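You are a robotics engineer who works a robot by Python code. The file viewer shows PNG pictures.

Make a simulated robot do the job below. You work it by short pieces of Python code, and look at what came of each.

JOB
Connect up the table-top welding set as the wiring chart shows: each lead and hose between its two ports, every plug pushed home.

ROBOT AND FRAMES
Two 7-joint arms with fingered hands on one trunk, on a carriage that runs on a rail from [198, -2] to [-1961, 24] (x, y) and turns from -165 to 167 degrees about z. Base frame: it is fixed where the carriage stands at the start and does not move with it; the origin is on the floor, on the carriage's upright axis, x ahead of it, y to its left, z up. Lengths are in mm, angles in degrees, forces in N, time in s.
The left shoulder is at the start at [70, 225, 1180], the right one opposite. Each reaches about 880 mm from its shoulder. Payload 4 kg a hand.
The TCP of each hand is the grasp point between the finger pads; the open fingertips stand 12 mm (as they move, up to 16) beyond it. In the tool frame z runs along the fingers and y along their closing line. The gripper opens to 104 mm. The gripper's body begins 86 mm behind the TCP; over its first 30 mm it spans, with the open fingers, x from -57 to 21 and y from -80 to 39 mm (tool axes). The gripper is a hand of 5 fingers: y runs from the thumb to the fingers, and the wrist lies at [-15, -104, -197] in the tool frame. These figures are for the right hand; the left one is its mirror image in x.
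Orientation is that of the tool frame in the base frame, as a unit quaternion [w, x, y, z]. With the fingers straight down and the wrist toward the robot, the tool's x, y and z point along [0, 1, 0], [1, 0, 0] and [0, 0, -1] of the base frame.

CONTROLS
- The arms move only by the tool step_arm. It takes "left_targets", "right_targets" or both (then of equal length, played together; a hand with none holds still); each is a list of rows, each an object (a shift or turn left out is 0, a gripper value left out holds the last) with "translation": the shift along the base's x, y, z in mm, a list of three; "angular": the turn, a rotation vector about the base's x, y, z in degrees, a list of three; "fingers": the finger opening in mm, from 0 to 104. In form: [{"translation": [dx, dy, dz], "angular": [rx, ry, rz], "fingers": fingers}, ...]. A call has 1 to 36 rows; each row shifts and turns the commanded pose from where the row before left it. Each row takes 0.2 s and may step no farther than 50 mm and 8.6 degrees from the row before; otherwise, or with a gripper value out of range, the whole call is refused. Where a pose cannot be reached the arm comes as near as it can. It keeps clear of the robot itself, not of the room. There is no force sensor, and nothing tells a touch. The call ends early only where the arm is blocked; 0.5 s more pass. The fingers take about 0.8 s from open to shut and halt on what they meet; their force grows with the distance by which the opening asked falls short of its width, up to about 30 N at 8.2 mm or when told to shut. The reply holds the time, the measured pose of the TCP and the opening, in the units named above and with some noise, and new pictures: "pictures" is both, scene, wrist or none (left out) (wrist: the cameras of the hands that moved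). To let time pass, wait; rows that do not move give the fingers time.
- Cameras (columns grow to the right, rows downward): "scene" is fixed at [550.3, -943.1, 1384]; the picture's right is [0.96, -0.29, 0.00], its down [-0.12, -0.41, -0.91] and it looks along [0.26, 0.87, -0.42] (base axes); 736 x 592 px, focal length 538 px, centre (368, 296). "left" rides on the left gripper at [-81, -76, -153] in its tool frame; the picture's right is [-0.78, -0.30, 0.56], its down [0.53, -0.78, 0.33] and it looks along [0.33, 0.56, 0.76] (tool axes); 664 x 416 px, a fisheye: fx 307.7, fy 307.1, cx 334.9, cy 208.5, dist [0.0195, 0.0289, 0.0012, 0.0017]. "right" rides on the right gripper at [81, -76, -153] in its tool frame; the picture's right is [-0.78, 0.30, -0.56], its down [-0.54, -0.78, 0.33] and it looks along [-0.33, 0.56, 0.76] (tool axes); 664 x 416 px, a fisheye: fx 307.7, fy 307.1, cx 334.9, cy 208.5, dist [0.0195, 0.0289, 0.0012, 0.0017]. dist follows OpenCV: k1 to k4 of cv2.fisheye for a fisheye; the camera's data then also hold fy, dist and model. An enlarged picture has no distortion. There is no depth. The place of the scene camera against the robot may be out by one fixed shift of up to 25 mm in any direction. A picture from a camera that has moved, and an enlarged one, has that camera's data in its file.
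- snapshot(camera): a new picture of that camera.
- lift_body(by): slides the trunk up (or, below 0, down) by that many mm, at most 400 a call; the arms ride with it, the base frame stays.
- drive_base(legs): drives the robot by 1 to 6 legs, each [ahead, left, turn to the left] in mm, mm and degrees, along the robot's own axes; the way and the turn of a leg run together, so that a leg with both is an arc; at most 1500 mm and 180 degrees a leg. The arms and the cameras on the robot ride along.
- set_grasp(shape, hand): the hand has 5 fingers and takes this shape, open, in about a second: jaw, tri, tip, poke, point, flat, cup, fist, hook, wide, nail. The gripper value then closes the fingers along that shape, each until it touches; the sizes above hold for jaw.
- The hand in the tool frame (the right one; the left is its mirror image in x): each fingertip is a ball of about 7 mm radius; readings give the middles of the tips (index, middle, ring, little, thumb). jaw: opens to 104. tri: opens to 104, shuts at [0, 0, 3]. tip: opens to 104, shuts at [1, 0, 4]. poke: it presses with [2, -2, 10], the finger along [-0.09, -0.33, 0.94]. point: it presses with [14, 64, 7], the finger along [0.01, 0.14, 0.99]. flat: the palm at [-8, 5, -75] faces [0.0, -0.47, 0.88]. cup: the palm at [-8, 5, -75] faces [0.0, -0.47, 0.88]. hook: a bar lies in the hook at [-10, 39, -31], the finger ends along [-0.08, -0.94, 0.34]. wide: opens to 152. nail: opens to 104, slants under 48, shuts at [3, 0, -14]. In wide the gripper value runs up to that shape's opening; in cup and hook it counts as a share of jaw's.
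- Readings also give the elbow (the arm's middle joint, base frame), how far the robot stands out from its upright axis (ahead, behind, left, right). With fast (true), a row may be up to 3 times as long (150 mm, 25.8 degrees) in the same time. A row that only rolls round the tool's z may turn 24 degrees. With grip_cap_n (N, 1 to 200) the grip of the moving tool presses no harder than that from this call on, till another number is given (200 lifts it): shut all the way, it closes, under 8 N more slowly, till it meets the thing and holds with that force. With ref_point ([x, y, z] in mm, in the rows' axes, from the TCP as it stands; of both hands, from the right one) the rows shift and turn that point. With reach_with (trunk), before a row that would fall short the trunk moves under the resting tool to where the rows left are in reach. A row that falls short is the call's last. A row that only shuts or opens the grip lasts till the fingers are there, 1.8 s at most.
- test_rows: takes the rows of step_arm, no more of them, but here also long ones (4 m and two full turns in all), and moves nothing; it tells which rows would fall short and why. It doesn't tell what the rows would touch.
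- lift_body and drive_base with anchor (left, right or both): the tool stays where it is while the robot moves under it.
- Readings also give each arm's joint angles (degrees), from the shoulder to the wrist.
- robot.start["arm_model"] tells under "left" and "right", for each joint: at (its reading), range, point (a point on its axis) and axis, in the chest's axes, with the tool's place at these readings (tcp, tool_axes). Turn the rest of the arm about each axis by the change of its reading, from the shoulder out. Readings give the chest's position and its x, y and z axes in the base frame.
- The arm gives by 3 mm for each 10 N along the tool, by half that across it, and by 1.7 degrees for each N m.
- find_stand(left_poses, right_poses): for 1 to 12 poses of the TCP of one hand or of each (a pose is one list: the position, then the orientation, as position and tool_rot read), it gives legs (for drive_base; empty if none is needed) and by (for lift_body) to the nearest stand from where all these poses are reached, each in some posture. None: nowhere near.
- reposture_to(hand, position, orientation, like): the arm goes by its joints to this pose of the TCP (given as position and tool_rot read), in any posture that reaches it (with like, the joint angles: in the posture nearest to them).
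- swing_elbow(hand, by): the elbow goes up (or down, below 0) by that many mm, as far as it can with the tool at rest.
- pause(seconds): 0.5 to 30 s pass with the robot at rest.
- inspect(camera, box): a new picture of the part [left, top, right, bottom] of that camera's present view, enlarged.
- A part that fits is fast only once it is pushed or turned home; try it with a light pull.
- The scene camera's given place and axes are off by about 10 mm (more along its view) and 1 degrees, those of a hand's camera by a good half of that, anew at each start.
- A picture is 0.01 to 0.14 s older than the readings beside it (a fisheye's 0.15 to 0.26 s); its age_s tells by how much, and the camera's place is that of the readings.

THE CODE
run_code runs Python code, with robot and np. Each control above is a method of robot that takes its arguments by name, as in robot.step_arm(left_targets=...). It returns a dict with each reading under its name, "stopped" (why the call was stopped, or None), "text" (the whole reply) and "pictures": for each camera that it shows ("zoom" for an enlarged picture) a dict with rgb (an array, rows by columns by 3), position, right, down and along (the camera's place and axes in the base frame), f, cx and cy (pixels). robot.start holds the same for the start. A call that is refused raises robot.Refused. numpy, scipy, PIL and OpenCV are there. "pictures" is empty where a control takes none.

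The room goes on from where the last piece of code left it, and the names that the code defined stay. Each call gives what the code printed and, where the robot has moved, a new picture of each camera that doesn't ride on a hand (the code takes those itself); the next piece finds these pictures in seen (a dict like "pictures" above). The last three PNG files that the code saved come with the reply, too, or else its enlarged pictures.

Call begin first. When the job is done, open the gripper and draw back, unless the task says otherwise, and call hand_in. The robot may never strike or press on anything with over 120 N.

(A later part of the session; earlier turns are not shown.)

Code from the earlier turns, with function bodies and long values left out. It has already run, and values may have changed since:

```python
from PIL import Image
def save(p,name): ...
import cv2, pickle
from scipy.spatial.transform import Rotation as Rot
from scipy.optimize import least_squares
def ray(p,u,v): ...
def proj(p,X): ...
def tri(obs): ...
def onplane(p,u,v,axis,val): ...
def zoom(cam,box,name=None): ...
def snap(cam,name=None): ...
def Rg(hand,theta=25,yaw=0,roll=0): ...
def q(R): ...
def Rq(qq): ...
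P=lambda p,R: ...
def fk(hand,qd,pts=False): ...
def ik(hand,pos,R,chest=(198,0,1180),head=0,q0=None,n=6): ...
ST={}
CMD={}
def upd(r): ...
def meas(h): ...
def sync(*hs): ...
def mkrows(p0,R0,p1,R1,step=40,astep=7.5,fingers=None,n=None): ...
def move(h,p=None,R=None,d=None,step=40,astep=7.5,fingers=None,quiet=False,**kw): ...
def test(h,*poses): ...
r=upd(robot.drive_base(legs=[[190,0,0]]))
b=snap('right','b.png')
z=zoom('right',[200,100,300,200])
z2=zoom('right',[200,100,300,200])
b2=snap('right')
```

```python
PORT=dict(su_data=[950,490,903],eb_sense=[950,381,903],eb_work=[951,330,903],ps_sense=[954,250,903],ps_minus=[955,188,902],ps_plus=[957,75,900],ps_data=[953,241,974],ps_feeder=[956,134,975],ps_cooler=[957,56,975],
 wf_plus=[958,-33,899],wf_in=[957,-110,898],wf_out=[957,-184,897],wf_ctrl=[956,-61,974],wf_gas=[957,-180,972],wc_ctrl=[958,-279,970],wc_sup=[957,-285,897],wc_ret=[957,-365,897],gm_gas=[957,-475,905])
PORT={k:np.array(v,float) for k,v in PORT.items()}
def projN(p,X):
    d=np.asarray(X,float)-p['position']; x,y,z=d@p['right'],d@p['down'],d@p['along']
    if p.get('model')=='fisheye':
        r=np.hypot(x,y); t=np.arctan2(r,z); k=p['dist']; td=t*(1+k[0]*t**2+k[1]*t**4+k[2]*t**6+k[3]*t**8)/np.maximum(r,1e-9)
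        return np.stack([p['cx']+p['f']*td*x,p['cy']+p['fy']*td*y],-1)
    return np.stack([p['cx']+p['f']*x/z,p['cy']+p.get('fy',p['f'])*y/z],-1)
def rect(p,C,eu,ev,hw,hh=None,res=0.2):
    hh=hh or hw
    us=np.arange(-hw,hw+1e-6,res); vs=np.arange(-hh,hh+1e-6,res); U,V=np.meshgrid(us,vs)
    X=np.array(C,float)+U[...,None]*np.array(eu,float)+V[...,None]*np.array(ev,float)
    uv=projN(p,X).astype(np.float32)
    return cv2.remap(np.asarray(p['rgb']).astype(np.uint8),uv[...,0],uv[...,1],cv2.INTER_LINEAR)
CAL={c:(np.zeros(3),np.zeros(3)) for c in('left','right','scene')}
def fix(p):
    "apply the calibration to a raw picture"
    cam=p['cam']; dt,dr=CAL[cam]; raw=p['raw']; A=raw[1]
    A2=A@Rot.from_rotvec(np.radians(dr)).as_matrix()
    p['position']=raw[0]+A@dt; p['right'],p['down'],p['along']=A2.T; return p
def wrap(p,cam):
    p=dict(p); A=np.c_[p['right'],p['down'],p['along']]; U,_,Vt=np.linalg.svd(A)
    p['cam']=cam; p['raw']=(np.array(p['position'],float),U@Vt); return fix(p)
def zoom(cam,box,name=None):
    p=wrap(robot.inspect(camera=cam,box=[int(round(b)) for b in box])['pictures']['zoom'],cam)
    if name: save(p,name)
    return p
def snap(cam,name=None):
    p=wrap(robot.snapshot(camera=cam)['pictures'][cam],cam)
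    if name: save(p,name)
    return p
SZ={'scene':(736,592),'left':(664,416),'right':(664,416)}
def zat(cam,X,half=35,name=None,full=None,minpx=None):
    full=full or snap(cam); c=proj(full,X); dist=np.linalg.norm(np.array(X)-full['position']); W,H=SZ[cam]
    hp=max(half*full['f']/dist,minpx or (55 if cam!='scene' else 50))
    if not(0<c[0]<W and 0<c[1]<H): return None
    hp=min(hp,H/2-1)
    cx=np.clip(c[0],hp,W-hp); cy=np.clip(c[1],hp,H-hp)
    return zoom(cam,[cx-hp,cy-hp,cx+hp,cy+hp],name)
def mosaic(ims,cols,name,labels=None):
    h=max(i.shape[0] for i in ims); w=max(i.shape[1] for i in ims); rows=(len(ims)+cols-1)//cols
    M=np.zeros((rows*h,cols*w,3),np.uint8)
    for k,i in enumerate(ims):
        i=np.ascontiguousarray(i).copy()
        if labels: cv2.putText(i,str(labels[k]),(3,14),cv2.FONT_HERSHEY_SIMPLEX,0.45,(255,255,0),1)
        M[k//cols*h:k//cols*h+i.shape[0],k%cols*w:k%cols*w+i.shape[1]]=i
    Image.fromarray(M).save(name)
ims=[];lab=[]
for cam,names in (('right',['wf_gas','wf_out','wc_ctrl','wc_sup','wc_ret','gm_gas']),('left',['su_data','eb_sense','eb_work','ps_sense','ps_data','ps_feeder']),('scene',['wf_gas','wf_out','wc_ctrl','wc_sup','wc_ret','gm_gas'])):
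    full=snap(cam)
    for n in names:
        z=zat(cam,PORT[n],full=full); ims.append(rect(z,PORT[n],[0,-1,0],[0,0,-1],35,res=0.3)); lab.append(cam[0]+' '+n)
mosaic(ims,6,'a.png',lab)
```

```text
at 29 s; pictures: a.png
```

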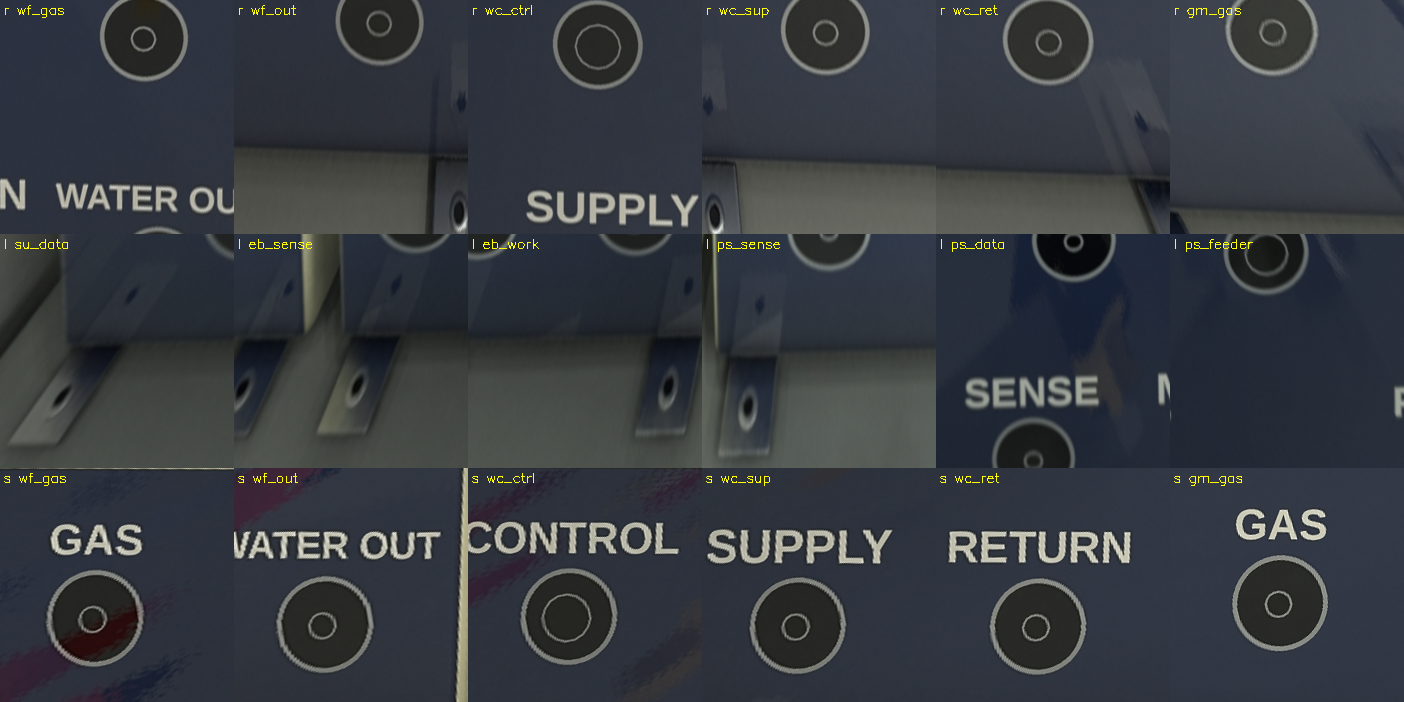

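```python
for k in PORT: PORT[k][0]=947; PORT[k][2]+=3
def findring(p,C,search=22,res=0.25,dbg=None):
    hw=search+18; im=rect(p,C,[0,-1,0],[0,0,-1],hw,res=res); g=im[...,:2].astype(np.float32).mean(-1)
    valid=(im.sum(-1)>0).astype(np.float32)
    n=int(17/res); yy,xx=np.mgrid[-n:n+1,-n:n+1]*res; rr=np.hypot(xx,yy); best=None
    for r in np.arange(12,15.1,0.5):
        T=np.exp(-((rr-r)/0.7)**2).astype(np.float32); mask=(np.abs(rr-r)<3.2)
        T=(T-T[mask].mean())*mask; T=(T/np.linalg.norm(T)).astype(np.float32)
        num=cv2.matchTemplate(g,T,cv2.TM_CCORR); m=mask.astype(np.float32)
        s1=cv2.matchTemplate(g,m,cv2.TM_CCORR); s2=cv2.matchTemplate(g*g,m,cv2.TM_CCORR)
        sc_=num/np.sqrt(np.maximum(s2-s1**2/m.sum(),m.sum()*4))
        _,mx,_,loc=cv2.minMaxLoc(sc_)
        if best is None or mx>best[0]: best=(mx,r,loc[0]+n,loc[1]+n)
    mx,r,cx,cy=best
    ang=np.linspace(0,2*np.pi,90,endpoint=False); rs=np.arange(r-2,r+2,0.05)/res
    prof=cv2.remap(cv2.GaussianBlur(g,(0,0),1.2),(cx+np.cos(ang)[:,None]*rs).astype(np.float32),(cy+np.sin(ang)[:,None]*rs).astype(np.float32),cv2.INTER_LINEAR)
    rp=rs[prof.argmax(1)]*res
    A=np.c_[np.ones(90),np.cos(ang),np.sin(ang),np.cos(2*ang),np.sin(2*ang)]; w=np.ones(90,bool)
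    for _ in range(4):
        co=np.linalg.lstsq(A[w],rp[w],rcond=None)[0]; e=rp-A@co; w=np.abs(e)<max(0.25,2*np.median(np.abs(e)))
    u=cx*res-hw+co[1]; v=cy*res-hw+co[2]; X=np.array(C,float)+[0,-u,-v]
    if dbg is not None:
        im=im.copy(); cv2.circle(im,(int((u+hw)/res),int((v+hw)/res)),int(co[0]/res)+6,(0,255,0),1); dbg.append(im)
    return dict(score=mx,r=co[0],X=X,uv=proj(p,X),inl=(np.abs(e)<0.3).mean())
OBS=[]; VID=[0]
def survey(cam,names=None,search=22,dbg=None,maxd=800):
    full=snap(cam); VID[0]+=1; got=[]
    for n in names or PORT:
        X=PORT[n]; d=X-full['position']; dist=np.linalg.norm(d)
        if cam!='scene' and(dist>maxd or d[0]/dist<0.22 or d@full['along']/dist<0.6): continue
        z=zat(cam,X,half=40,full=full)
        if z is None: continue
        f=findring(z,X,search,dbg=dbg)
        if f['score']>0.6 and f['inl']>0.8:
            OBS.append(dict(cam=cam,view=VID[0],name=n,p={k:v for k,v in z.items() if k!='rgb'},uv=f['uv'])); got.append((n,round(f['score'],2),(f['X']-X)[1:].round(1).tolist()))
    print(cam,got)
survey('left'); survey('right')
def both(pl,Rl,pr,Rr):
    move('left',pl,Rl,quiet=True); move('right',pr,Rr,quiet=True); robot.pause(seconds=0.5); print(ST['left_elbow'],ST['right_elbow'])
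both([760,200,1050],Rg('left',55),[760,-200,1050],Rg('right',55)); survey('left'); survey('right')
snap('left','a.png'); snap('right','b.png')
```

```text
left []
right []
t: 30.0
left_position: [764.8, 231.4, 1072.3]
left_tool_rot: [0.4, 0.001, 0.917, -0.004]
left_width: 38.9
left_shape: tip
left_fingertips: [[-0.2, 27.1, 3.5], [9.4, -4.1, -46.9], [24.6, -7.1, -54.6], [35.7, -8.3, -62.2], [-0.3, -27.9, 2.3]]
left_joint angles: [96.3, 41.6, -94.0, 119.1, 42.7, -115.3, 171.9]
left_elbow: [521.6, 434.6, 1208.1]
left hand out of reach, approached as far as the arm can: row 3 (row 3: joint 6, 7 at its end (1 is at the shoulder); short by 8.0 mm and 2.0 degrees)
right_position: [779.4, -298.2, 1123.0]
right_tool_rot: [0.002, 0.966, 0.002, 0.259]
right_width: 35.2
right_shape: tip
right_fingertips: [[-0.4, 27.0, 3.8], [-7.8, -3.5, -47.3], [-25.0, -7.0, -55.3], [-37.5, -8.4, -62.1], [0.5, -27.3, 2.6]]
right_joint angles: [113.6, 46.4, -101.7, 106.6, 63.3, -108.6, 151.1]
right_elbow: [489.4, -457.0, 1274.6]
left joints allow a turn about the tool's z of: [140.0, 0.0]
trunk travel left (down, up): [-675.0, 265.0]
robot x, y, heading: [184.6, 0.0, -0.0]
stands out: [606.0, 2368.0, 502.0, 529.0]
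chest position: [184.9, -1.5, 1177.5]
chest axes: [[1.0, 0.0032, -0.0001], [-0.0032, 1.0, -0.0003], [0.0001, 0.0003, 1.0]]
left at [ 764.8  231.4 1072.3] err [ 4.8 31.4 22.3] [-0.4  7.9 -0.3] w 38.9
t: 31.1
left_position: [765.7, 230.3, 1072.8]
left_tool_rot: [0.399, 0.002, 0.917, -0.001]
left_width: 38.9
left_shape: tip
left_fingertips: [[-0.2, 27.1, 3.5], [9.4, -4.1, -46.9], [24.6, -7.1, -54.6], [35.7, -8.3, -62.2], [-0.3, -27.9, 2.3]]
left_joint angles: [96.5, 41.5, -94.8, 119.1, 42.8, -115.1, 172.4]
left_elbow: [519.0, 435.8, 1208.5]
right_position: [766.6, -233.5, 1075.4]
right_tool_rot: [-0.002, 0.918, -0.002, 0.397]
right_width: 35.2
right_shape: tip
right_fingertips: [[-0.4, 27.0, 3.8], [-7.8, -3.5, -47.3], [-25.0, -7.0, -55.3], [-37.5, -8.4, -62.1], [0.5, -27.3, 2.6]]
right_joint angles: [97.7, 41.4, -95.5, 118.6, 44.2, -115.0, 172.8]
right_elbow: [522.8, -435.5, 1215.5]
right hand out of reach, approached as far as the arm can: row 3 (row 3: joint 6, 7 at its end (1 is at the shoulder); short by 11.0 mm and 2.0 degrees)
right joints allow a turn about the tool's z of: [0.0, -140.0]
trunk travel left (down, up): [-675.0, 265.0]
robot x, y, heading: [184.6, 0.1, -0.0]
stands out: [596.0, 2368.0, 501.0, 502.0]
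chest position: [183.9, -3.5, 1180.5]
chest axes: [[1.0, 0.0031, 0.0004], [-0.0031, 1.0, 0.0005], [-0.0004, -0.0005, 1.0]]
right at [ 766.6 -233.5 1075.4] err [  6.6 -33.5  25.4] [ 0.3  8.2 -0.1] w 35.2
[519.0, 435.8, 1208.5] [522.8, -435.5, 1215.5]
left [('ps_sense', 0.61, [-11.2, 23.9]), ('ps_data', 0.94, [-14.7, 19.9]), ('ps_feeder', 0.93, [-2.5, 18.6])]
right [('wf_gas', 0.95, [-2.8, 20.2]), ('wc_ctrl', 0.94, [3.0, 20.4]), ('wc_sup', 0.8, [4.8, 23.5]), ('wc_ret', 0.95, [9.5, 21.7])]
at 32 s; pictures: scene, a.png, b.png
```

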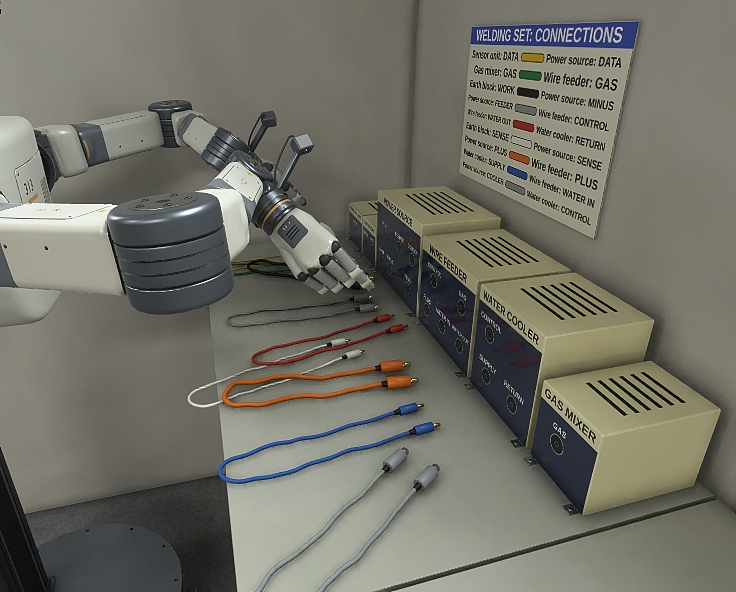

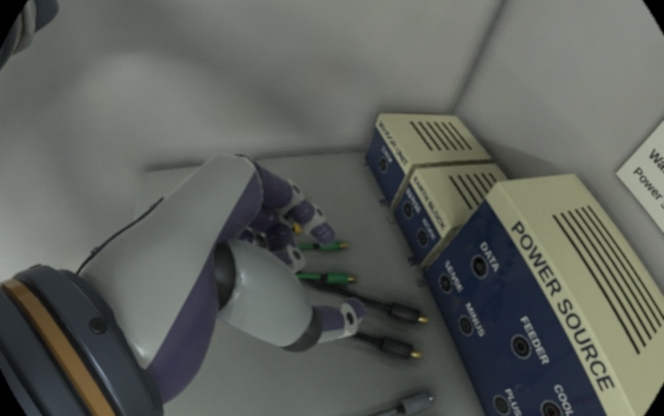

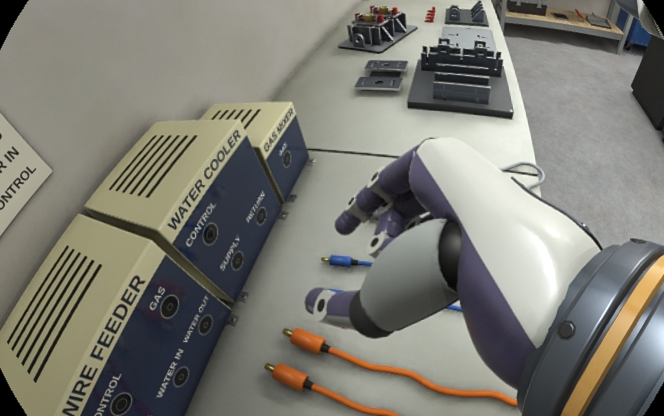

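```python
def move(h,p=None,R=None,d=None,step=40,astep=7.5,fingers=None,quiet=False,**kw):
    p0,R0=meas(h); p1=np.array(p,float) if p is not None else p0+(np.array(d,float) if d is not None else 0); R1=R0 if R is None else R
    rows=mkrows(p0,R0,p1,R1,step,astep,fingers); short=False
    for i in range(0,len(rows),36):
        r=upd(robot.step_arm(**{h+'_targets':rows[i:i+36]},pictures='none',**kw))
        msgs=[l for l in r['text'].split('\n') if ':' not in l[:40] or 'out of reach' in l]
        short='out of reach' in r['text']
        if msgs: print(msgs)
        if r.get('stopped') or short: break
    pm,Rm=meas(h); ea=np.degrees((Rm*R1.inv()).as_rotvec())
    bad=bool(r.get('stopped') or short or np.linalg.norm(pm-p1)>8 or np.linalg.norm(ea)>3)
    if not quiet or bad: print(h,'at',pm,'err',pm-p1,ea,'w',ST[h+'_width'],'BAD' if bad else '', ST[h+'_joint angles'] if bad else '')
    return not bad
def wait(s=0.5): return upd(robot.pause(seconds=s))
def test(h,*poses):
    p0,R0=meas(h); rows=[]
    for p1,R1 in poses:
        rows+=mkrows(p0,R0,p1,R1,n=1); p0,R0=np.array(p1,float),R1
    return robot.test_rows(**{h+'_targets':rows})['text'].split('\n'+h+' fingertips')[0]
OBS=[]
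for k in PORT: PORT[k][0]=968; PORT[k][2]-=3
PORT['su_data'][1]=470
wait()
survey('left'); survey('right')
def both(pl,Rl,pr,Rr):
    move('left',pl,Rl,quiet=True); move('right',pr,Rr,quiet=True); wait(); print(ST['left_elbow'],ST['right_elbow'])
both([840,330,1000],Rg('left',35),[840,-330,1000],Rg('right',35)); survey('left'); survey('right')
both([860,180,1000],Rg('left',35,-30),[860,-180,1000],Rg('right',35,30)); survey('left'); survey('right')
snap('left','a.png'); snap('right','b.png')
```

```text
left [('su_data', 0.9, [2.7, 0.6]), ('eb_sense', 0.93, [-6.9, 0.1]), ('eb_work', 0.95, [-8.0, -0.3]), ('ps_sense', 0.94, [-3.4, -0.8]), ('ps_minus', 0.94, [-5.0, -0.2]), ('ps_plus', 0.91, [-5.5, 1.1]), ('ps_data', 0.93, [-8.1, 1.2]), ('ps_feeder', 0.9, [-4.3, -0.0]), ('ps_cooler', 0.91, [-5.7, -0.2])]
right [('wf_in', 0.94, [-4.0, 1.6]), ('wf_out', 0.96, [-5.3, 0.7]), ('wf_ctrl', 0.94, [-3.3, 1.7]), ('wf_gas', 0.96, [-4.7, 1.5]), ('wc_ctrl', 0.92, [-7.2, 1.6]), ('wc_sup', 0.96, [-5.7, -1.4]), ('wc_ret', 0.93, [-7.7, -3.3]), ('gm_gas', 0.9, [-11.6, 1.3])]
["left joints allow a turn about the tool's z of: [360.0, -40.0]"]
["right joints allow a turn about the tool's z of: [40.0, -360.0]"]
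[498.3, 456.6, 1187.9] [501.7, -462.1, 1195.7]
left [('su_data', 0.94, [4.8, 5.6]), ('eb_sense', 0.9, [-2.9, 4.9]), ('eb_work', 0.9, [-3.2, 4.5]), ('ps_sense', 0.91, [2.2, 3.9]), ('ps_minus', 0.93, [1.2, 4.4]), ('ps_data', 0.93, [-2.6, 4.6])]
right [('wf_out', 0.94, [-4.3, 2.8]), ('wc_ctrl', 0.92, [-5.6, 3.2]), ('wc_sup', 0.94, [-4.3, -0.3]), ('wc_ret', 0.88, [-6.5, -2.5]), ('gm_gas', 0.94, [-11.5, 1.5])]
["left joints allow a turn about the tool's z of: [360.0, -60.0]"]
["right joints allow a turn about the tool's z of: [70.0, -360.0]"]
[533.3, 419.9, 1192.9] [531.9, -423.1, 1191.3]
left [('su_data', 0.85, [2.1, -2.0]), ('eb_sense', 0.93, [-6.2, -2.5]), ('eb_work', 0.95, [-6.8, -2.7]), ('ps_sense', 0.94, [-1.9, -3.0]), ('ps_minus', 0.94, [-3.2, -2.3]), ('ps_plus', 0.89, [-3.5, -0.8]), ('ps_data', 0.95, [-6.6, -0.7]), ('ps_feeder', 0.9, [-2.1, -1.6]), ('ps_cooler', 0.92, [-3.4, -1.5]), ('wf_plus', 0.93, [-5.7, -0.3])]
right [('wf_plus', 0.87, [-6.1, 3.8]), ('wf_in', 0.93, [-3.4, 2.5]), ('wf_out', 0.95, [-4.8, 1.0]), ('wf_ctrl', 0.89, [-3.2, 2.9]), ('wf_gas', 0.94, [-4.1, 1.8]), ('wc_ctrl', 0.88, [-7.2, 1.4]), ('wc_sup', 0.9, [-5.9, -2.1]), ('wc_ret', 0.91, [-9.3, -4.8]), ('gm_gas', 0.89, [-15.7, -0.7])]
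at 40 s; pictures: scene, a.png, b.png
```

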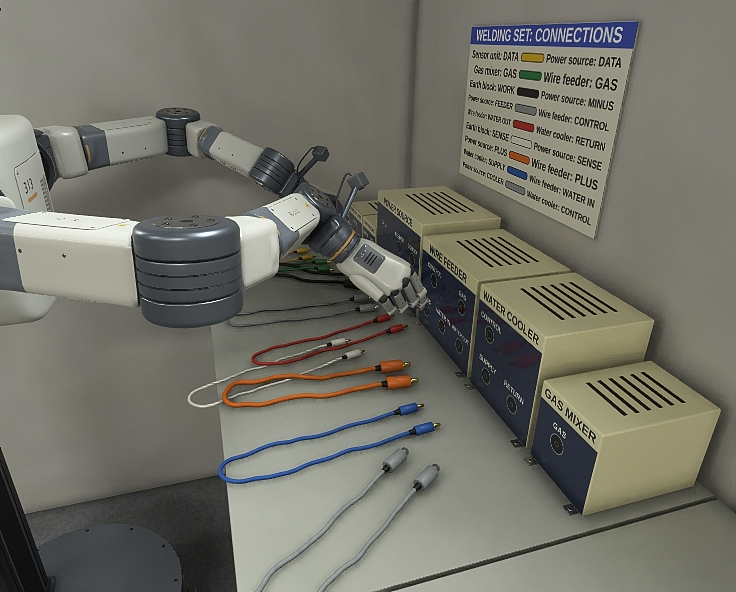

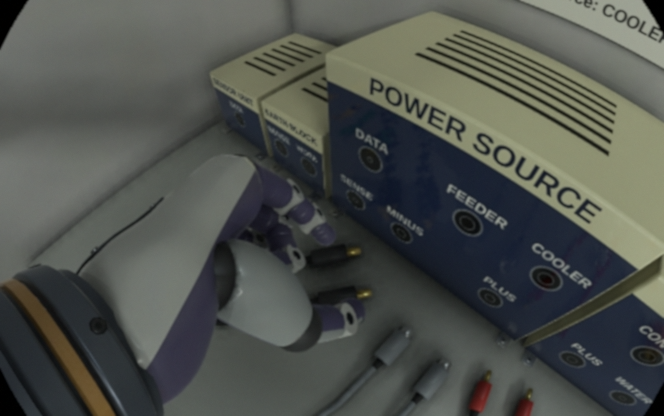

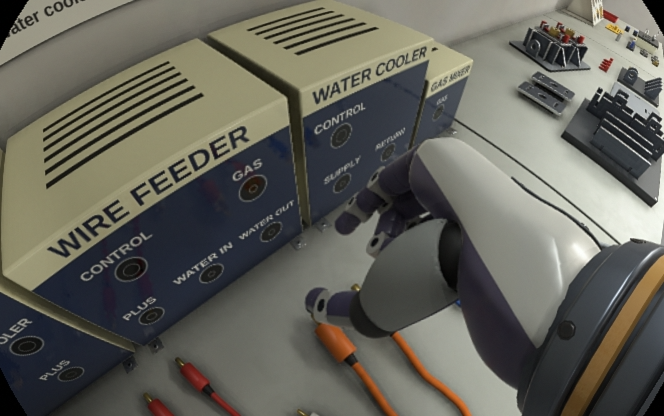

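```python
both([800,170,1020],Rg('left',20,-65),[800,-170,1020],Rg('right',20,65)); survey('left'); survey('right')
both([780,330,1050],Rg('left',0,-80),[780,-380,1050],Rg('right',0,80)); survey('left'); survey('right')
both([720,170,1150],Rg('left',0,-90),[720,-170,1150],Rg('right',0,90)); survey('left'); survey('right')
both([850,260,1150],Rg('left',20,-20),[850,-260,1150],Rg('right',20,20)); survey('left'); survey('right')
both([680,260,1230],Rg('left',0,-90),[680,-220,1230],Rg('right',0,90)); survey('left'); survey('right')
P0=dict(PORT)
for k in PORT: PORT[k]=PORT[k].copy(); PORT[k][0]=957
survey('scene',search=25)
PORT.update(P0)
```

```text
["left joints allow a turn about the tool's z of: [50.0, -110.0]"]
["right joints allow a turn about the tool's z of: [110.0, -50.0]"]
[486.5, 466.2, 1218.1] [496.5, -468.0, 1219.6]
left [('ps_sense', 0.92, [1.2, -9.8]), ('ps_minus', 0.94, [-1.5, -8.9]), ('ps_plus', 0.95, [-3.4, -6.7]), ('ps_data', 0.92, [-4.2, -5.5]), ('ps_feeder', 0.95, [-1.5, -6.1]), ('ps_cooler', 0.95, [-3.6, -5.9]), ('wf_plus', 0.94, [-6.4, -5.5]), ('wf_in', 0.91, [-5.6, -4.5]), ('wf_ctrl', 0.92, [-2.4, -4.4])]
right [('ps_plus', 0.94, [-7.3, 7.6]), ('ps_cooler', 0.94, [-8.1, 5.7]), ('wf_plus', 0.93, [-6.2, 6.2]), ('wf_in', 0.88, [-3.0, 5.3]), ('wf_out', 0.93, [-3.6, 4.5]), ('wf_ctrl', 0.9, [-3.0, 4.7]), ('wf_gas', 0.93, [-2.7, 4.5]), ('wc_ctrl', 0.95, [-4.2, 4.7])]
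["left joints allow a turn about the tool's z of: [140.0, -150.0]"]
["right joints allow a turn about the tool's z of: [150.0, -130.0]"]
[413.6, 517.4, 1225.2] [399.1, -532.3, 1226.8]
left [('eb_sense', 0.93, [4.5, -6.0]), ('eb_work', 0.92, [2.0, -5.8]), ('ps_sense', 0.92, [4.7, -5.8]), ('ps_minus', 0.93, [2.0, -4.6]), ('ps_plus', 0.92, [0.6, -2.1]), ('ps_data', 0.93, [-0.7, -1.7]), ('ps_feeder', 0.94, [2.1, -2.2])]
right [('wf_in', 0.9, [-1.9, 4.7]), ('wf_out', 0.91, [-1.7, 3.9]), ('wf_gas', 0.9, [-1.0, 3.9]), ('wc_ctrl', 0.94, [-1.5, 4.1]), ('wc_sup', 0.94, [-0.2, 1.6]), ('wc_ret', 0.94, [-0.9, -0.4]), ('gm_gas', 0.91, [-2.9, 4.3])]
["left joints allow a turn about the tool's z of: [170.0, -140.0]"]
["right joints allow a turn about the tool's z of: [140.0, -200.0]"]
[469.1, 462.4, 1295.3] [467.7, -470.8, 1291.9]
left [('ps_sense', 0.93, [6.5, -9.7]), ('ps_minus', 0.94, [3.6, -8.6]), ('ps_plus', 0.94, [1.7, -6.3]), ('ps_data', 0.93, [0.7, -4.9]), ('ps_feeder', 0.95, [3.0, -5.5]), ('ps_cooler', 0.95, [1.1, -5.3]), ('wf_plus', 0.94, [-0.6, -5.0]), ('wf_in', 0.93, [1.0, -4.0]), ('wf_out', 0.91, [-0.4, -2.7]), ('wf_ctrl', 0.95, [3.1, -4.1]), ('wf_gas', 0.92, [1.6, -1.7])]
right [('ps_sense', 0.94, [-2.1, 4.3]), ('ps_minus', 0.94, [-2.9, 4.0]), ('ps_plus', 0.93, [-1.7, 3.7]), ('ps_feeder', 0.91, [-2.5, 3.9]), ('ps_cooler', 0.89, [-2.6, 2.5]), ('wf_plus', 0.88, [-1.9, 2.5]), ('wf_in', 0.92, [0.7, 1.9]), ('wf_out', 0.95, [-0.3, 1.3]), ('wf_ctrl', 0.91, [1.1, 1.6]), ('wf_gas', 0.96, [0.5, 1.5])]
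["left joints allow a turn about the tool's z of: [220.0, -90.0]"]
["right joints allow a turn about the tool's z of: [90.0, -210.0]"]
[510.7, 416.4, 1292.5] [515.1, -414.9, 1296.0]
left [('su_data', 0.79, [1.3, 7.5]), ('eb_sense', 0.84, [-6.9, 6.1]), ('eb_work', 0.88, [-7.3, 5.3]), ('ps_sense', 0.89, [-2.2, 4.3]), ('ps_minus', 0.89, [-3.3, 4.4]), ('ps_plus', 0.84, [-3.3, 4.8]), ('ps_data', 0.91, [-6.7, 5.8]), ('ps_feeder', 0.9, [-2.2, 3.9]), ('ps_cooler', 0.83, [-3.2, 3.2])]
right [('wf_plus', 0.79, [-9.9, 15.3]), ('wf_in', 0.89, [-4.8, 12.2]), ('wf_out', 0.87, [-4.2, 9.2]), ('wf_ctrl', 0.9, [-5.8, 11.5]), ('wf_gas', 0.87, [-3.5, 7.7]), ('wc_ctrl', 0.91, [-4.4, 5.3]), ('wc_sup', 0.87, [-3.0, 3.7]), ('wc_ret', 0.81, [-5.0, -1.4]), ('gm_gas', 0.81, [-10.6, -0.7])]
["left joints allow a turn about the tool's z of: [130.0, -120.0]"]
["right joints allow a turn about the tool's z of: [120.0, -140.0]"]
[402.1, 511.2, 1292.3] [424.8, -493.0, 1309.5]
left [('eb_sense', 0.92, [5.3, -12.4]), ('eb_work', 0.92, [2.4, -12.3]), ('ps_sense', 0.92, [4.5, -12.1]), ('ps_minus', 0.93, [1.3, -11.2]), ('ps_plus', 0.92, [-1.0, -9.1]), ('ps_data', 0.94, [-1.2, -6.7]), ('ps_feeder', 0.93, [0.8, -7.6]), ('ps_cooler', 0.93, [-1.4, -7.4]), ('wf_plus', 0.9, [-3.7, -7.9]), ('wf_in', 0.88, [-2.2, -6.6]), ('wf_out', 0.86, [-4.0, -5.6]), ('wf_ctrl', 0.91, [0.1, -6.5]), ('wf_gas', 0.89, [-1.6, -4.2])]
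right [('ps_sense', 0.93, [-0.4, 4.3]), ('ps_minus', 0.92, [-1.4, 3.7]), ('ps_plus', 0.89, [-0.6, 3.1]), ('ps_feeder', 0.88, [-1.4, 4.0]), ('ps_cooler', 0.88, [-1.6, 2.4]), ('wf_plus', 0.93, [-1.2, 1.4]), ('wf_in', 0.94, [1.4, 0.7]), ('wf_out', 0.96, [0.2, -0.1]), ('wf_ctrl', 0.94, [1.7, 1.0]), ('wf_gas', 0.96, [1.1, 0.6]), ('wc_ctrl', 0.94, [-0.5, 0.6]), ('wc_sup', 0.96, [0.5, -2.5])]
scene [('eb_sense', 0.85, [-19.6, -16.3]), ('ps_minus', 0.88, [23.9, -15.7]), ('ps_plus', 0.86, [17.4, -14.1]), ('ps_data', 0.87, [19.7, -10.1]), ('ps_feeder', 0.88, [17.5, -11.5]), ('ps_cooler', 0.87, [12.7, -11.9]), ('wf_plus', 0.87, [11.5, -13.4]), ('wf_in', 0.85, [11.1, -12.6]), ('wf_out', 0.86, [7.8, -11.8]), ('wf_ctrl', 0.86, [10.9, -11.4]), ('wf_gas', 0.85, [6.6, -10.0]), ('wc_ctrl', 0.87, [3.2, -8.4]), ('wc_sup', 0.88, [6.4, -12.2]), ('wc_ret', 0.89, [4.5, -12.4]), ('gm_gas', 0.9, [2.1, -5.4])]
at 62 s; pictures: scene, 324_zoom.png, 325_zoom.png, 326_zoom.png
```

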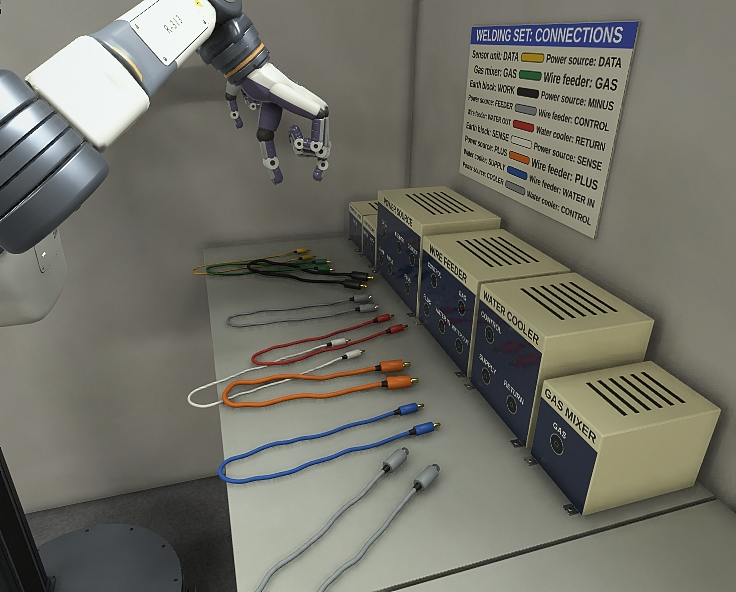

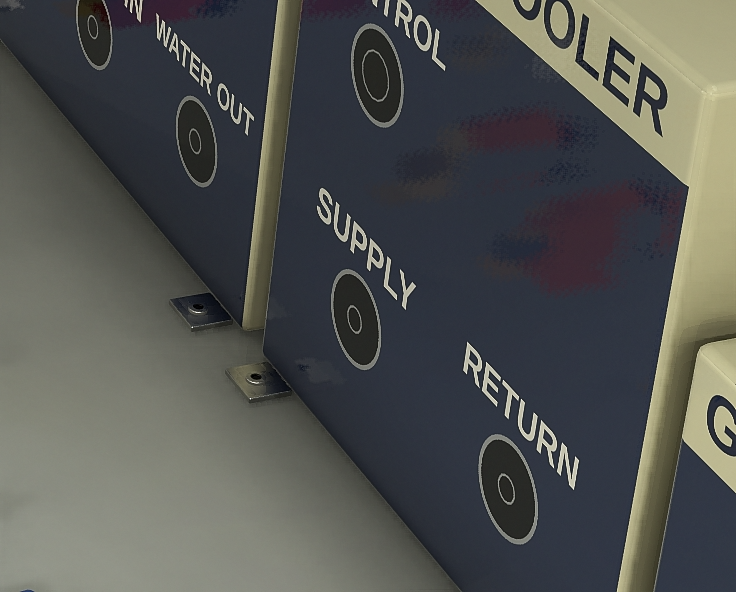

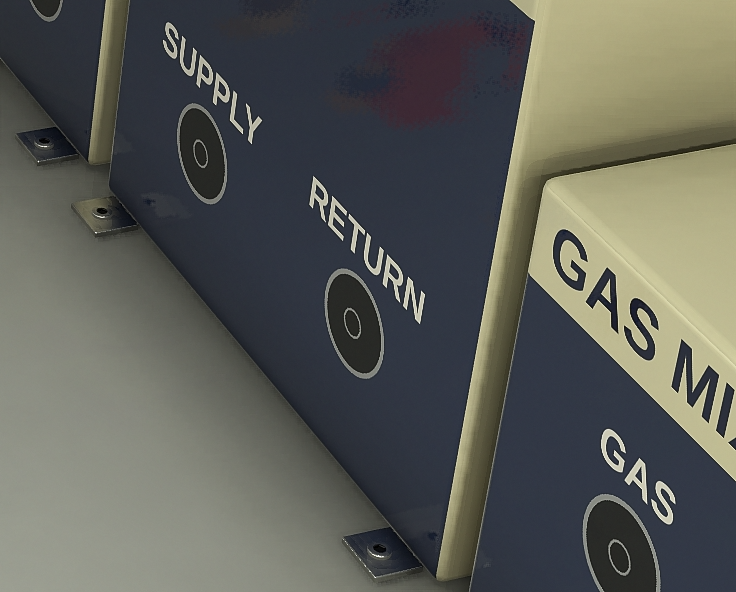

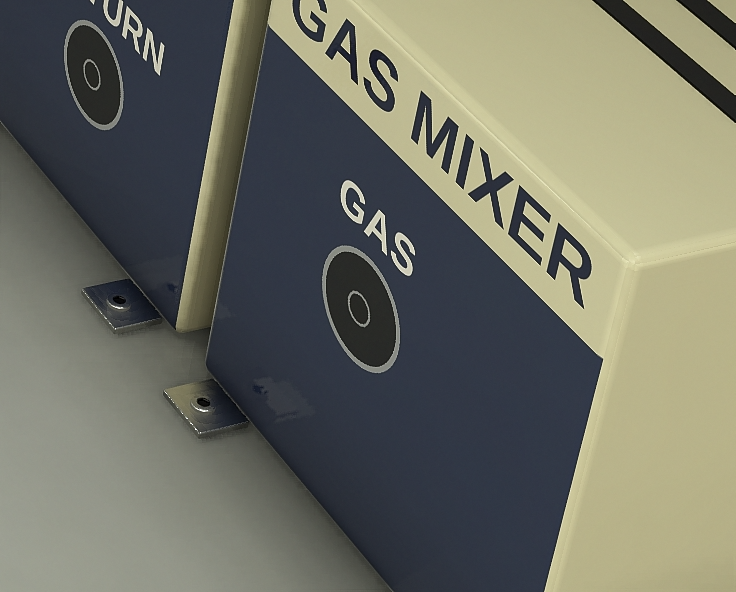

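```python
OBS=[o for o in OBS if not(o['cam']=='scene' and o['name']=='eb_sense')]
def bundle(verbose=True):
    names=list(PORT); views=sorted({o['view'] for o in OBS}); cams=['left','right','scene']
    A=np.array([o['p']['raw'][1] for o in OBS]); T=np.array([o['p']['raw'][0] for o in OBS])
    xy=np.array([[(o['uv'][0]-o['p']['cx'])/o['p']['f'],(o['uv'][1]-o['p']['cy'])/o['p']['f'],1] for o in OBS]); xy/=np.linalg.norm(xy,axis=1)[:,None]
    ci=np.array([cams.index(o['cam']) for o in OBS]); vi=np.array([views.index(o['view']) for o in OBS]); ni=np.array([names.index(o['name']) for o in OBS])
    def un(x): return x[:18].reshape(3,6),x[18:18+54].reshape(18,3),x[72:].reshape(-1,6)
    def f(x,raw=False):
        c,X,v=un(x); pos=T+np.einsum('nij,nj->ni',A,c[ci,:3]+v[vi,:3])
        Rm=A@Rot.from_rotvec(np.radians(c[ci,3:]+v[vi,3:])).as_matrix()
        d=np.einsum('nji,nj->ni',Rm,X[ni]-pos); L=np.linalg.norm(d,axis=1)[:,None]; e=(d/L-xy)
        if raw: return e*L
        return np.r_[(e/0.0005).ravel(),(v[:,:3]/0.5).ravel(),(v[:,3:]/0.12).ravel(),(c[:2,:3]/6).ravel(),(c[:2,3:]/0.7).ravel(),c[2,:3]/20,c[2,3:]/1.2]
    x0=np.r_[np.zeros(18),np.array([PORT[n] for n in names]).ravel(),np.zeros(6*len(views))]
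    s=least_squares(f,x0,loss='soft_l1',f_scale=2); c,X,v=un(s.x)
    cov=np.linalg.inv(s.jac.T@s.jac); sd=np.sqrt(np.diag(cov))
    with np.printoptions(precision=2):
        print('cal',c); print('sd',sd[:18].reshape(3,6)); print('view rms',v.std(0)); print('res mm rms',np.sqrt((f(s.x,True)**2).sum(1).mean()))
        for n,p in zip(names,X): print(n,p)
    for i,k in enumerate(cams): CAL[k]=(c[i,:3].copy(),c[i,3:].copy())
    for n,p in zip(names,X): PORT[n]=p.copy()
    return v
v=bundle()
```

```text
cal [[  0.98  -0.48  -1.78   0.57  -0.39   0.45]
 [ -0.86   4.73   0.7    0.19   0.13  -0.17]
 [ -9.32 -14.98   7.55  -0.51   1.36  -0.12]]
sd [[0.58 0.55 1.1  0.08 0.08 0.08]
 [0.56 0.54 1.12 0.08 0.08 0.08]
 [3.48 3.35 3.6  0.19 0.21 0.25]]
view rms [0.29 0.28 0.28 0.05 0.06 0.04]
res mm rms 0.07517478948567387
su_data [975.38 488.46 896.59]
eb_sense [973.86 385.24 896.81]
eb_work [973.08 331.1  896.88]
ps_sense [971.96 253.15 896.96]
ps_minus [970.96 188.04 897.13]
ps_plus [969.27  73.19 897.4 ]
ps_data [971.88 238.07 971.99]
ps_feeder [970.22 133.07 972.29]
ps_cooler [969.1   53.13 972.32]
wf_plus [967.81 -36.78 897.43]
wf_in [ 966.81 -111.69  897.45]
wf_out [ 965.78 -186.62  897.45]
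wf_ctrl [967.55 -61.75 972.34]
wf_gas [ 965.85 -181.62  972.46]
wc_ctrl [ 964.69 -281.55  972.36]
wc_sup [ 964.51 -286.45  897.4 ]
wc_ret [ 963.45 -366.43  897.41]
gm_gas [ 961.99 -476.17  912.46]
at 62 s; pictures: none, as the robot has not moved
```

```python
YAW=-0.795
NRM=Rot.from_euler('z',YAW,degrees=True).apply([1,0,0]); LAT=Rot.from_euler('z',YAW,degrees=True).apply([0,1,0]); UP=np.array([0,0,1.])
def grid(im,hw,hh,res,step,fu,fv):
    im=np.ascontiguousarray(im).copy(); ov=im.copy()
    for u in np.arange(-(hw//step)*step,hw+1e-6,step):
        x=int(round((u+hw)/res)); cv2.line(ov,(x,0),(x,im.shape[0]),(0,255,255),1); cv2.putText(im,fu(u),(x+2,im.shape[0]-4),0,0.35,(255,255,0),1); cv2.putText(ov,fu(u),(x+2,im.shape[0]-4),0,0.35,(255,255,0),1)
    for v in np.arange(-(hh//step)*step,hh+1e-6,step):
        y=int(round((v+hh)/res)); cv2.line(ov,(0,y),(im.shape[1],y),(0,255,255),1); cv2.putText(im,fv(v),(2,y-2),0,0.35,(255,255,0),1); cv2.putText(ov,fv(v),(2,y-2),0,0.35,(255,255,0),1)
    return cv2.addWeighted(im,0.75,ov,0.25,0)
def plan(p,cx,cy,z,hx,hy,res=1.0,step=50):
    im=rect(p,[cx,cy,z],[0,-1,0],[-1,0,0],hy,hx,res)
    return grid(im,hy,hx,res,step,lambda u:'%d'%round(cy-u),lambda v:'%d'%round(cx-v))
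def sv(im,name): Image.fromarray(im).save(name)
fl=snap('left'); fr=snap('right'); fs=snap('scene')
z=zat('right',PORT['wf_plus']+[0,0,-30],half=100,full=fr)
C=PORT['wf_plus']*[1,1,0]+[0,0,880]
sv(grid(rect(z,C,-LAT,-UP,80,50,0.2),80,50,0.2,10,lambda u:'%d'%(C[1]-u),lambda v:'%d'%(880-v)),'a.png')
sv(np.vstack([plan(fl,750,50,856,300,650),plan(fr,750,50,856,300,650)]),'b.png')
save(fl,'c.png')
```

```text
at 62 s; pictures: a.png, b.png, c.png
```

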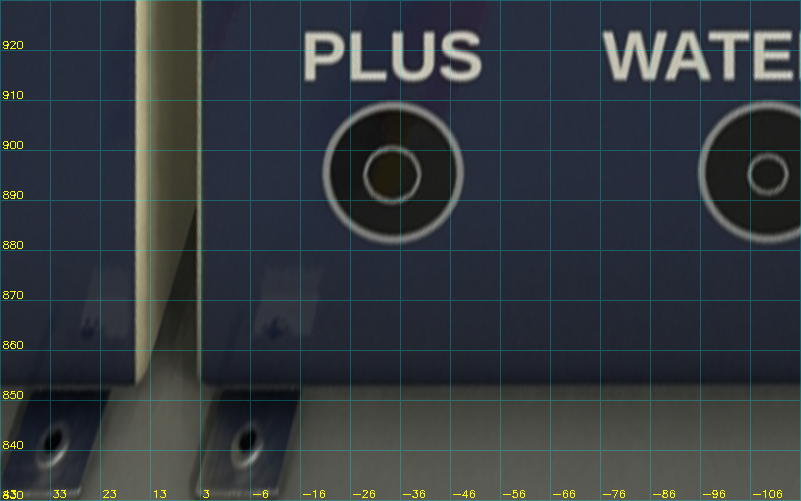

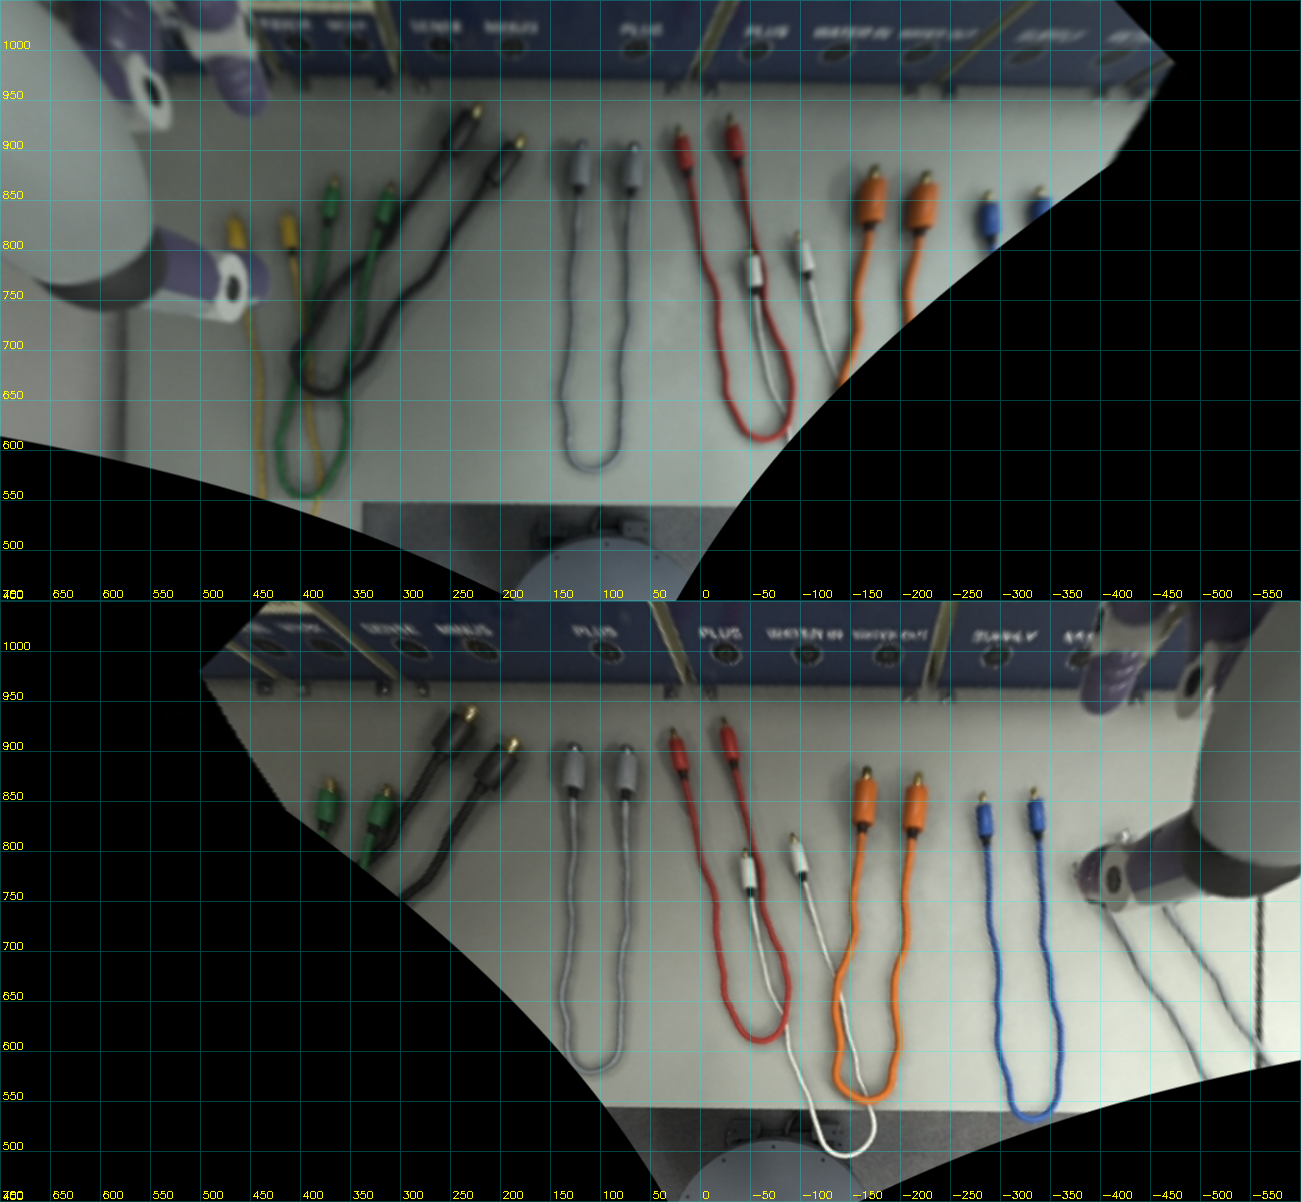

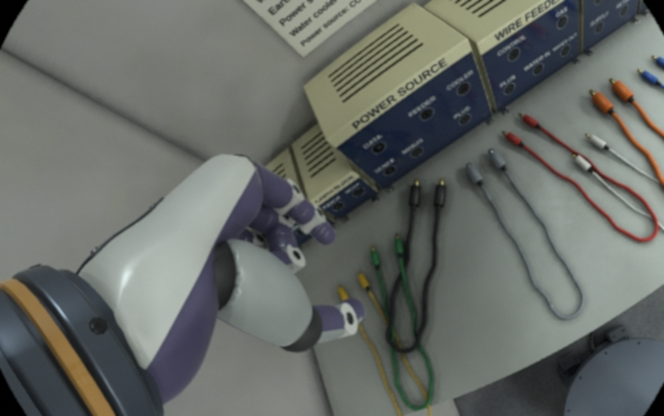

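```python
def hor(p,u,v):
    o,d=ray(p,u,v); return o[:2],d[:2]/np.linalg.norm(d[:2])
for a,b in (((417,30),(60,77)),((410,170),(200,140))):
    (o1,d1),(o2,d2)=hor(fs,*a),hor(fl,*b); t=np.linalg.solve(np.c_[d1,-d2],o2-o1); print('corner',o1+t[0]*d1)
ims=[];lab=[]
for cam,f in (('right',fr),('scene',fs),('left',fl)):
    for n,(x,y) in dict(blue=(830,-310),orange=(845,-190),red=(900,-5),white=(790,-75),grey=(880,100)).items():
        z=zat(cam,[x,y,860],half=70,full=f)
        ims.append(plan(z,x,y,860,40,45,res=0.3,step=10) if z is not None else np.zeros((10,10,3),np.uint8)); lab.append(cam)
mosaic(ims,5,'a.png',lab)
```

```text
corner [1174.   573.1]
corner [1152.   524.7]
at 62 s; pictures: a.png
```

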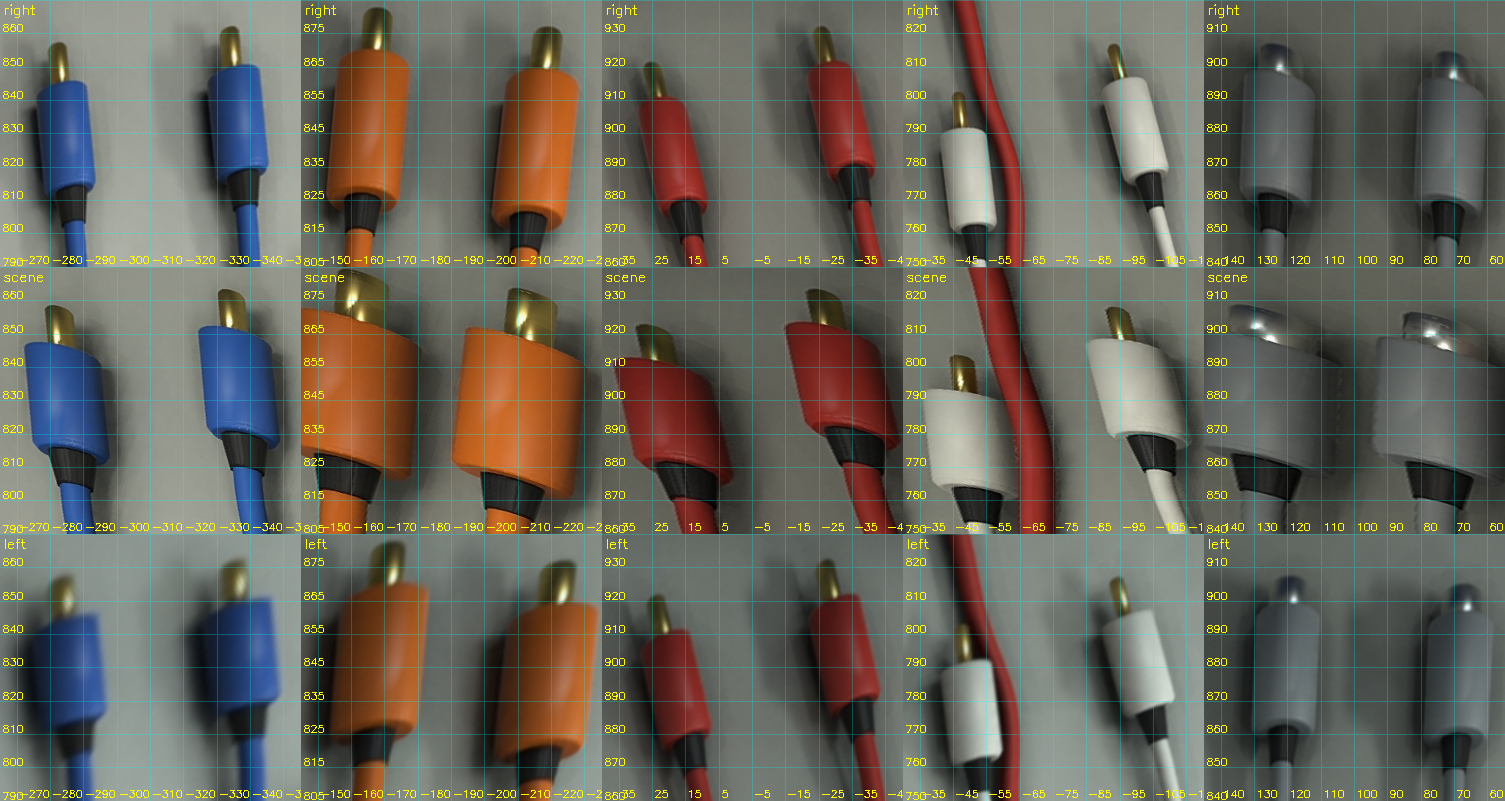

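```python
TZ=852.4
z=zoom('scene',[0,420,240,592]); 
sv(np.hstack([plan(z,500,600,0,250,250,res=1,step=25),plan(zat('left',[450,590,0],half=350,full=fl),500,600,0,250,250,res=1,step=25)]),'a.png')
z=zat('left',[740,370,858],half=150,full=fl); sv(plan(z,720,370,858,230,170,res=0.5),'b.png')
z=zat('scene',[740,370,858],half=180,full=fs,name='c.png')
```

```text
at 62 s; pictures: a.png, b.png, c.png
```

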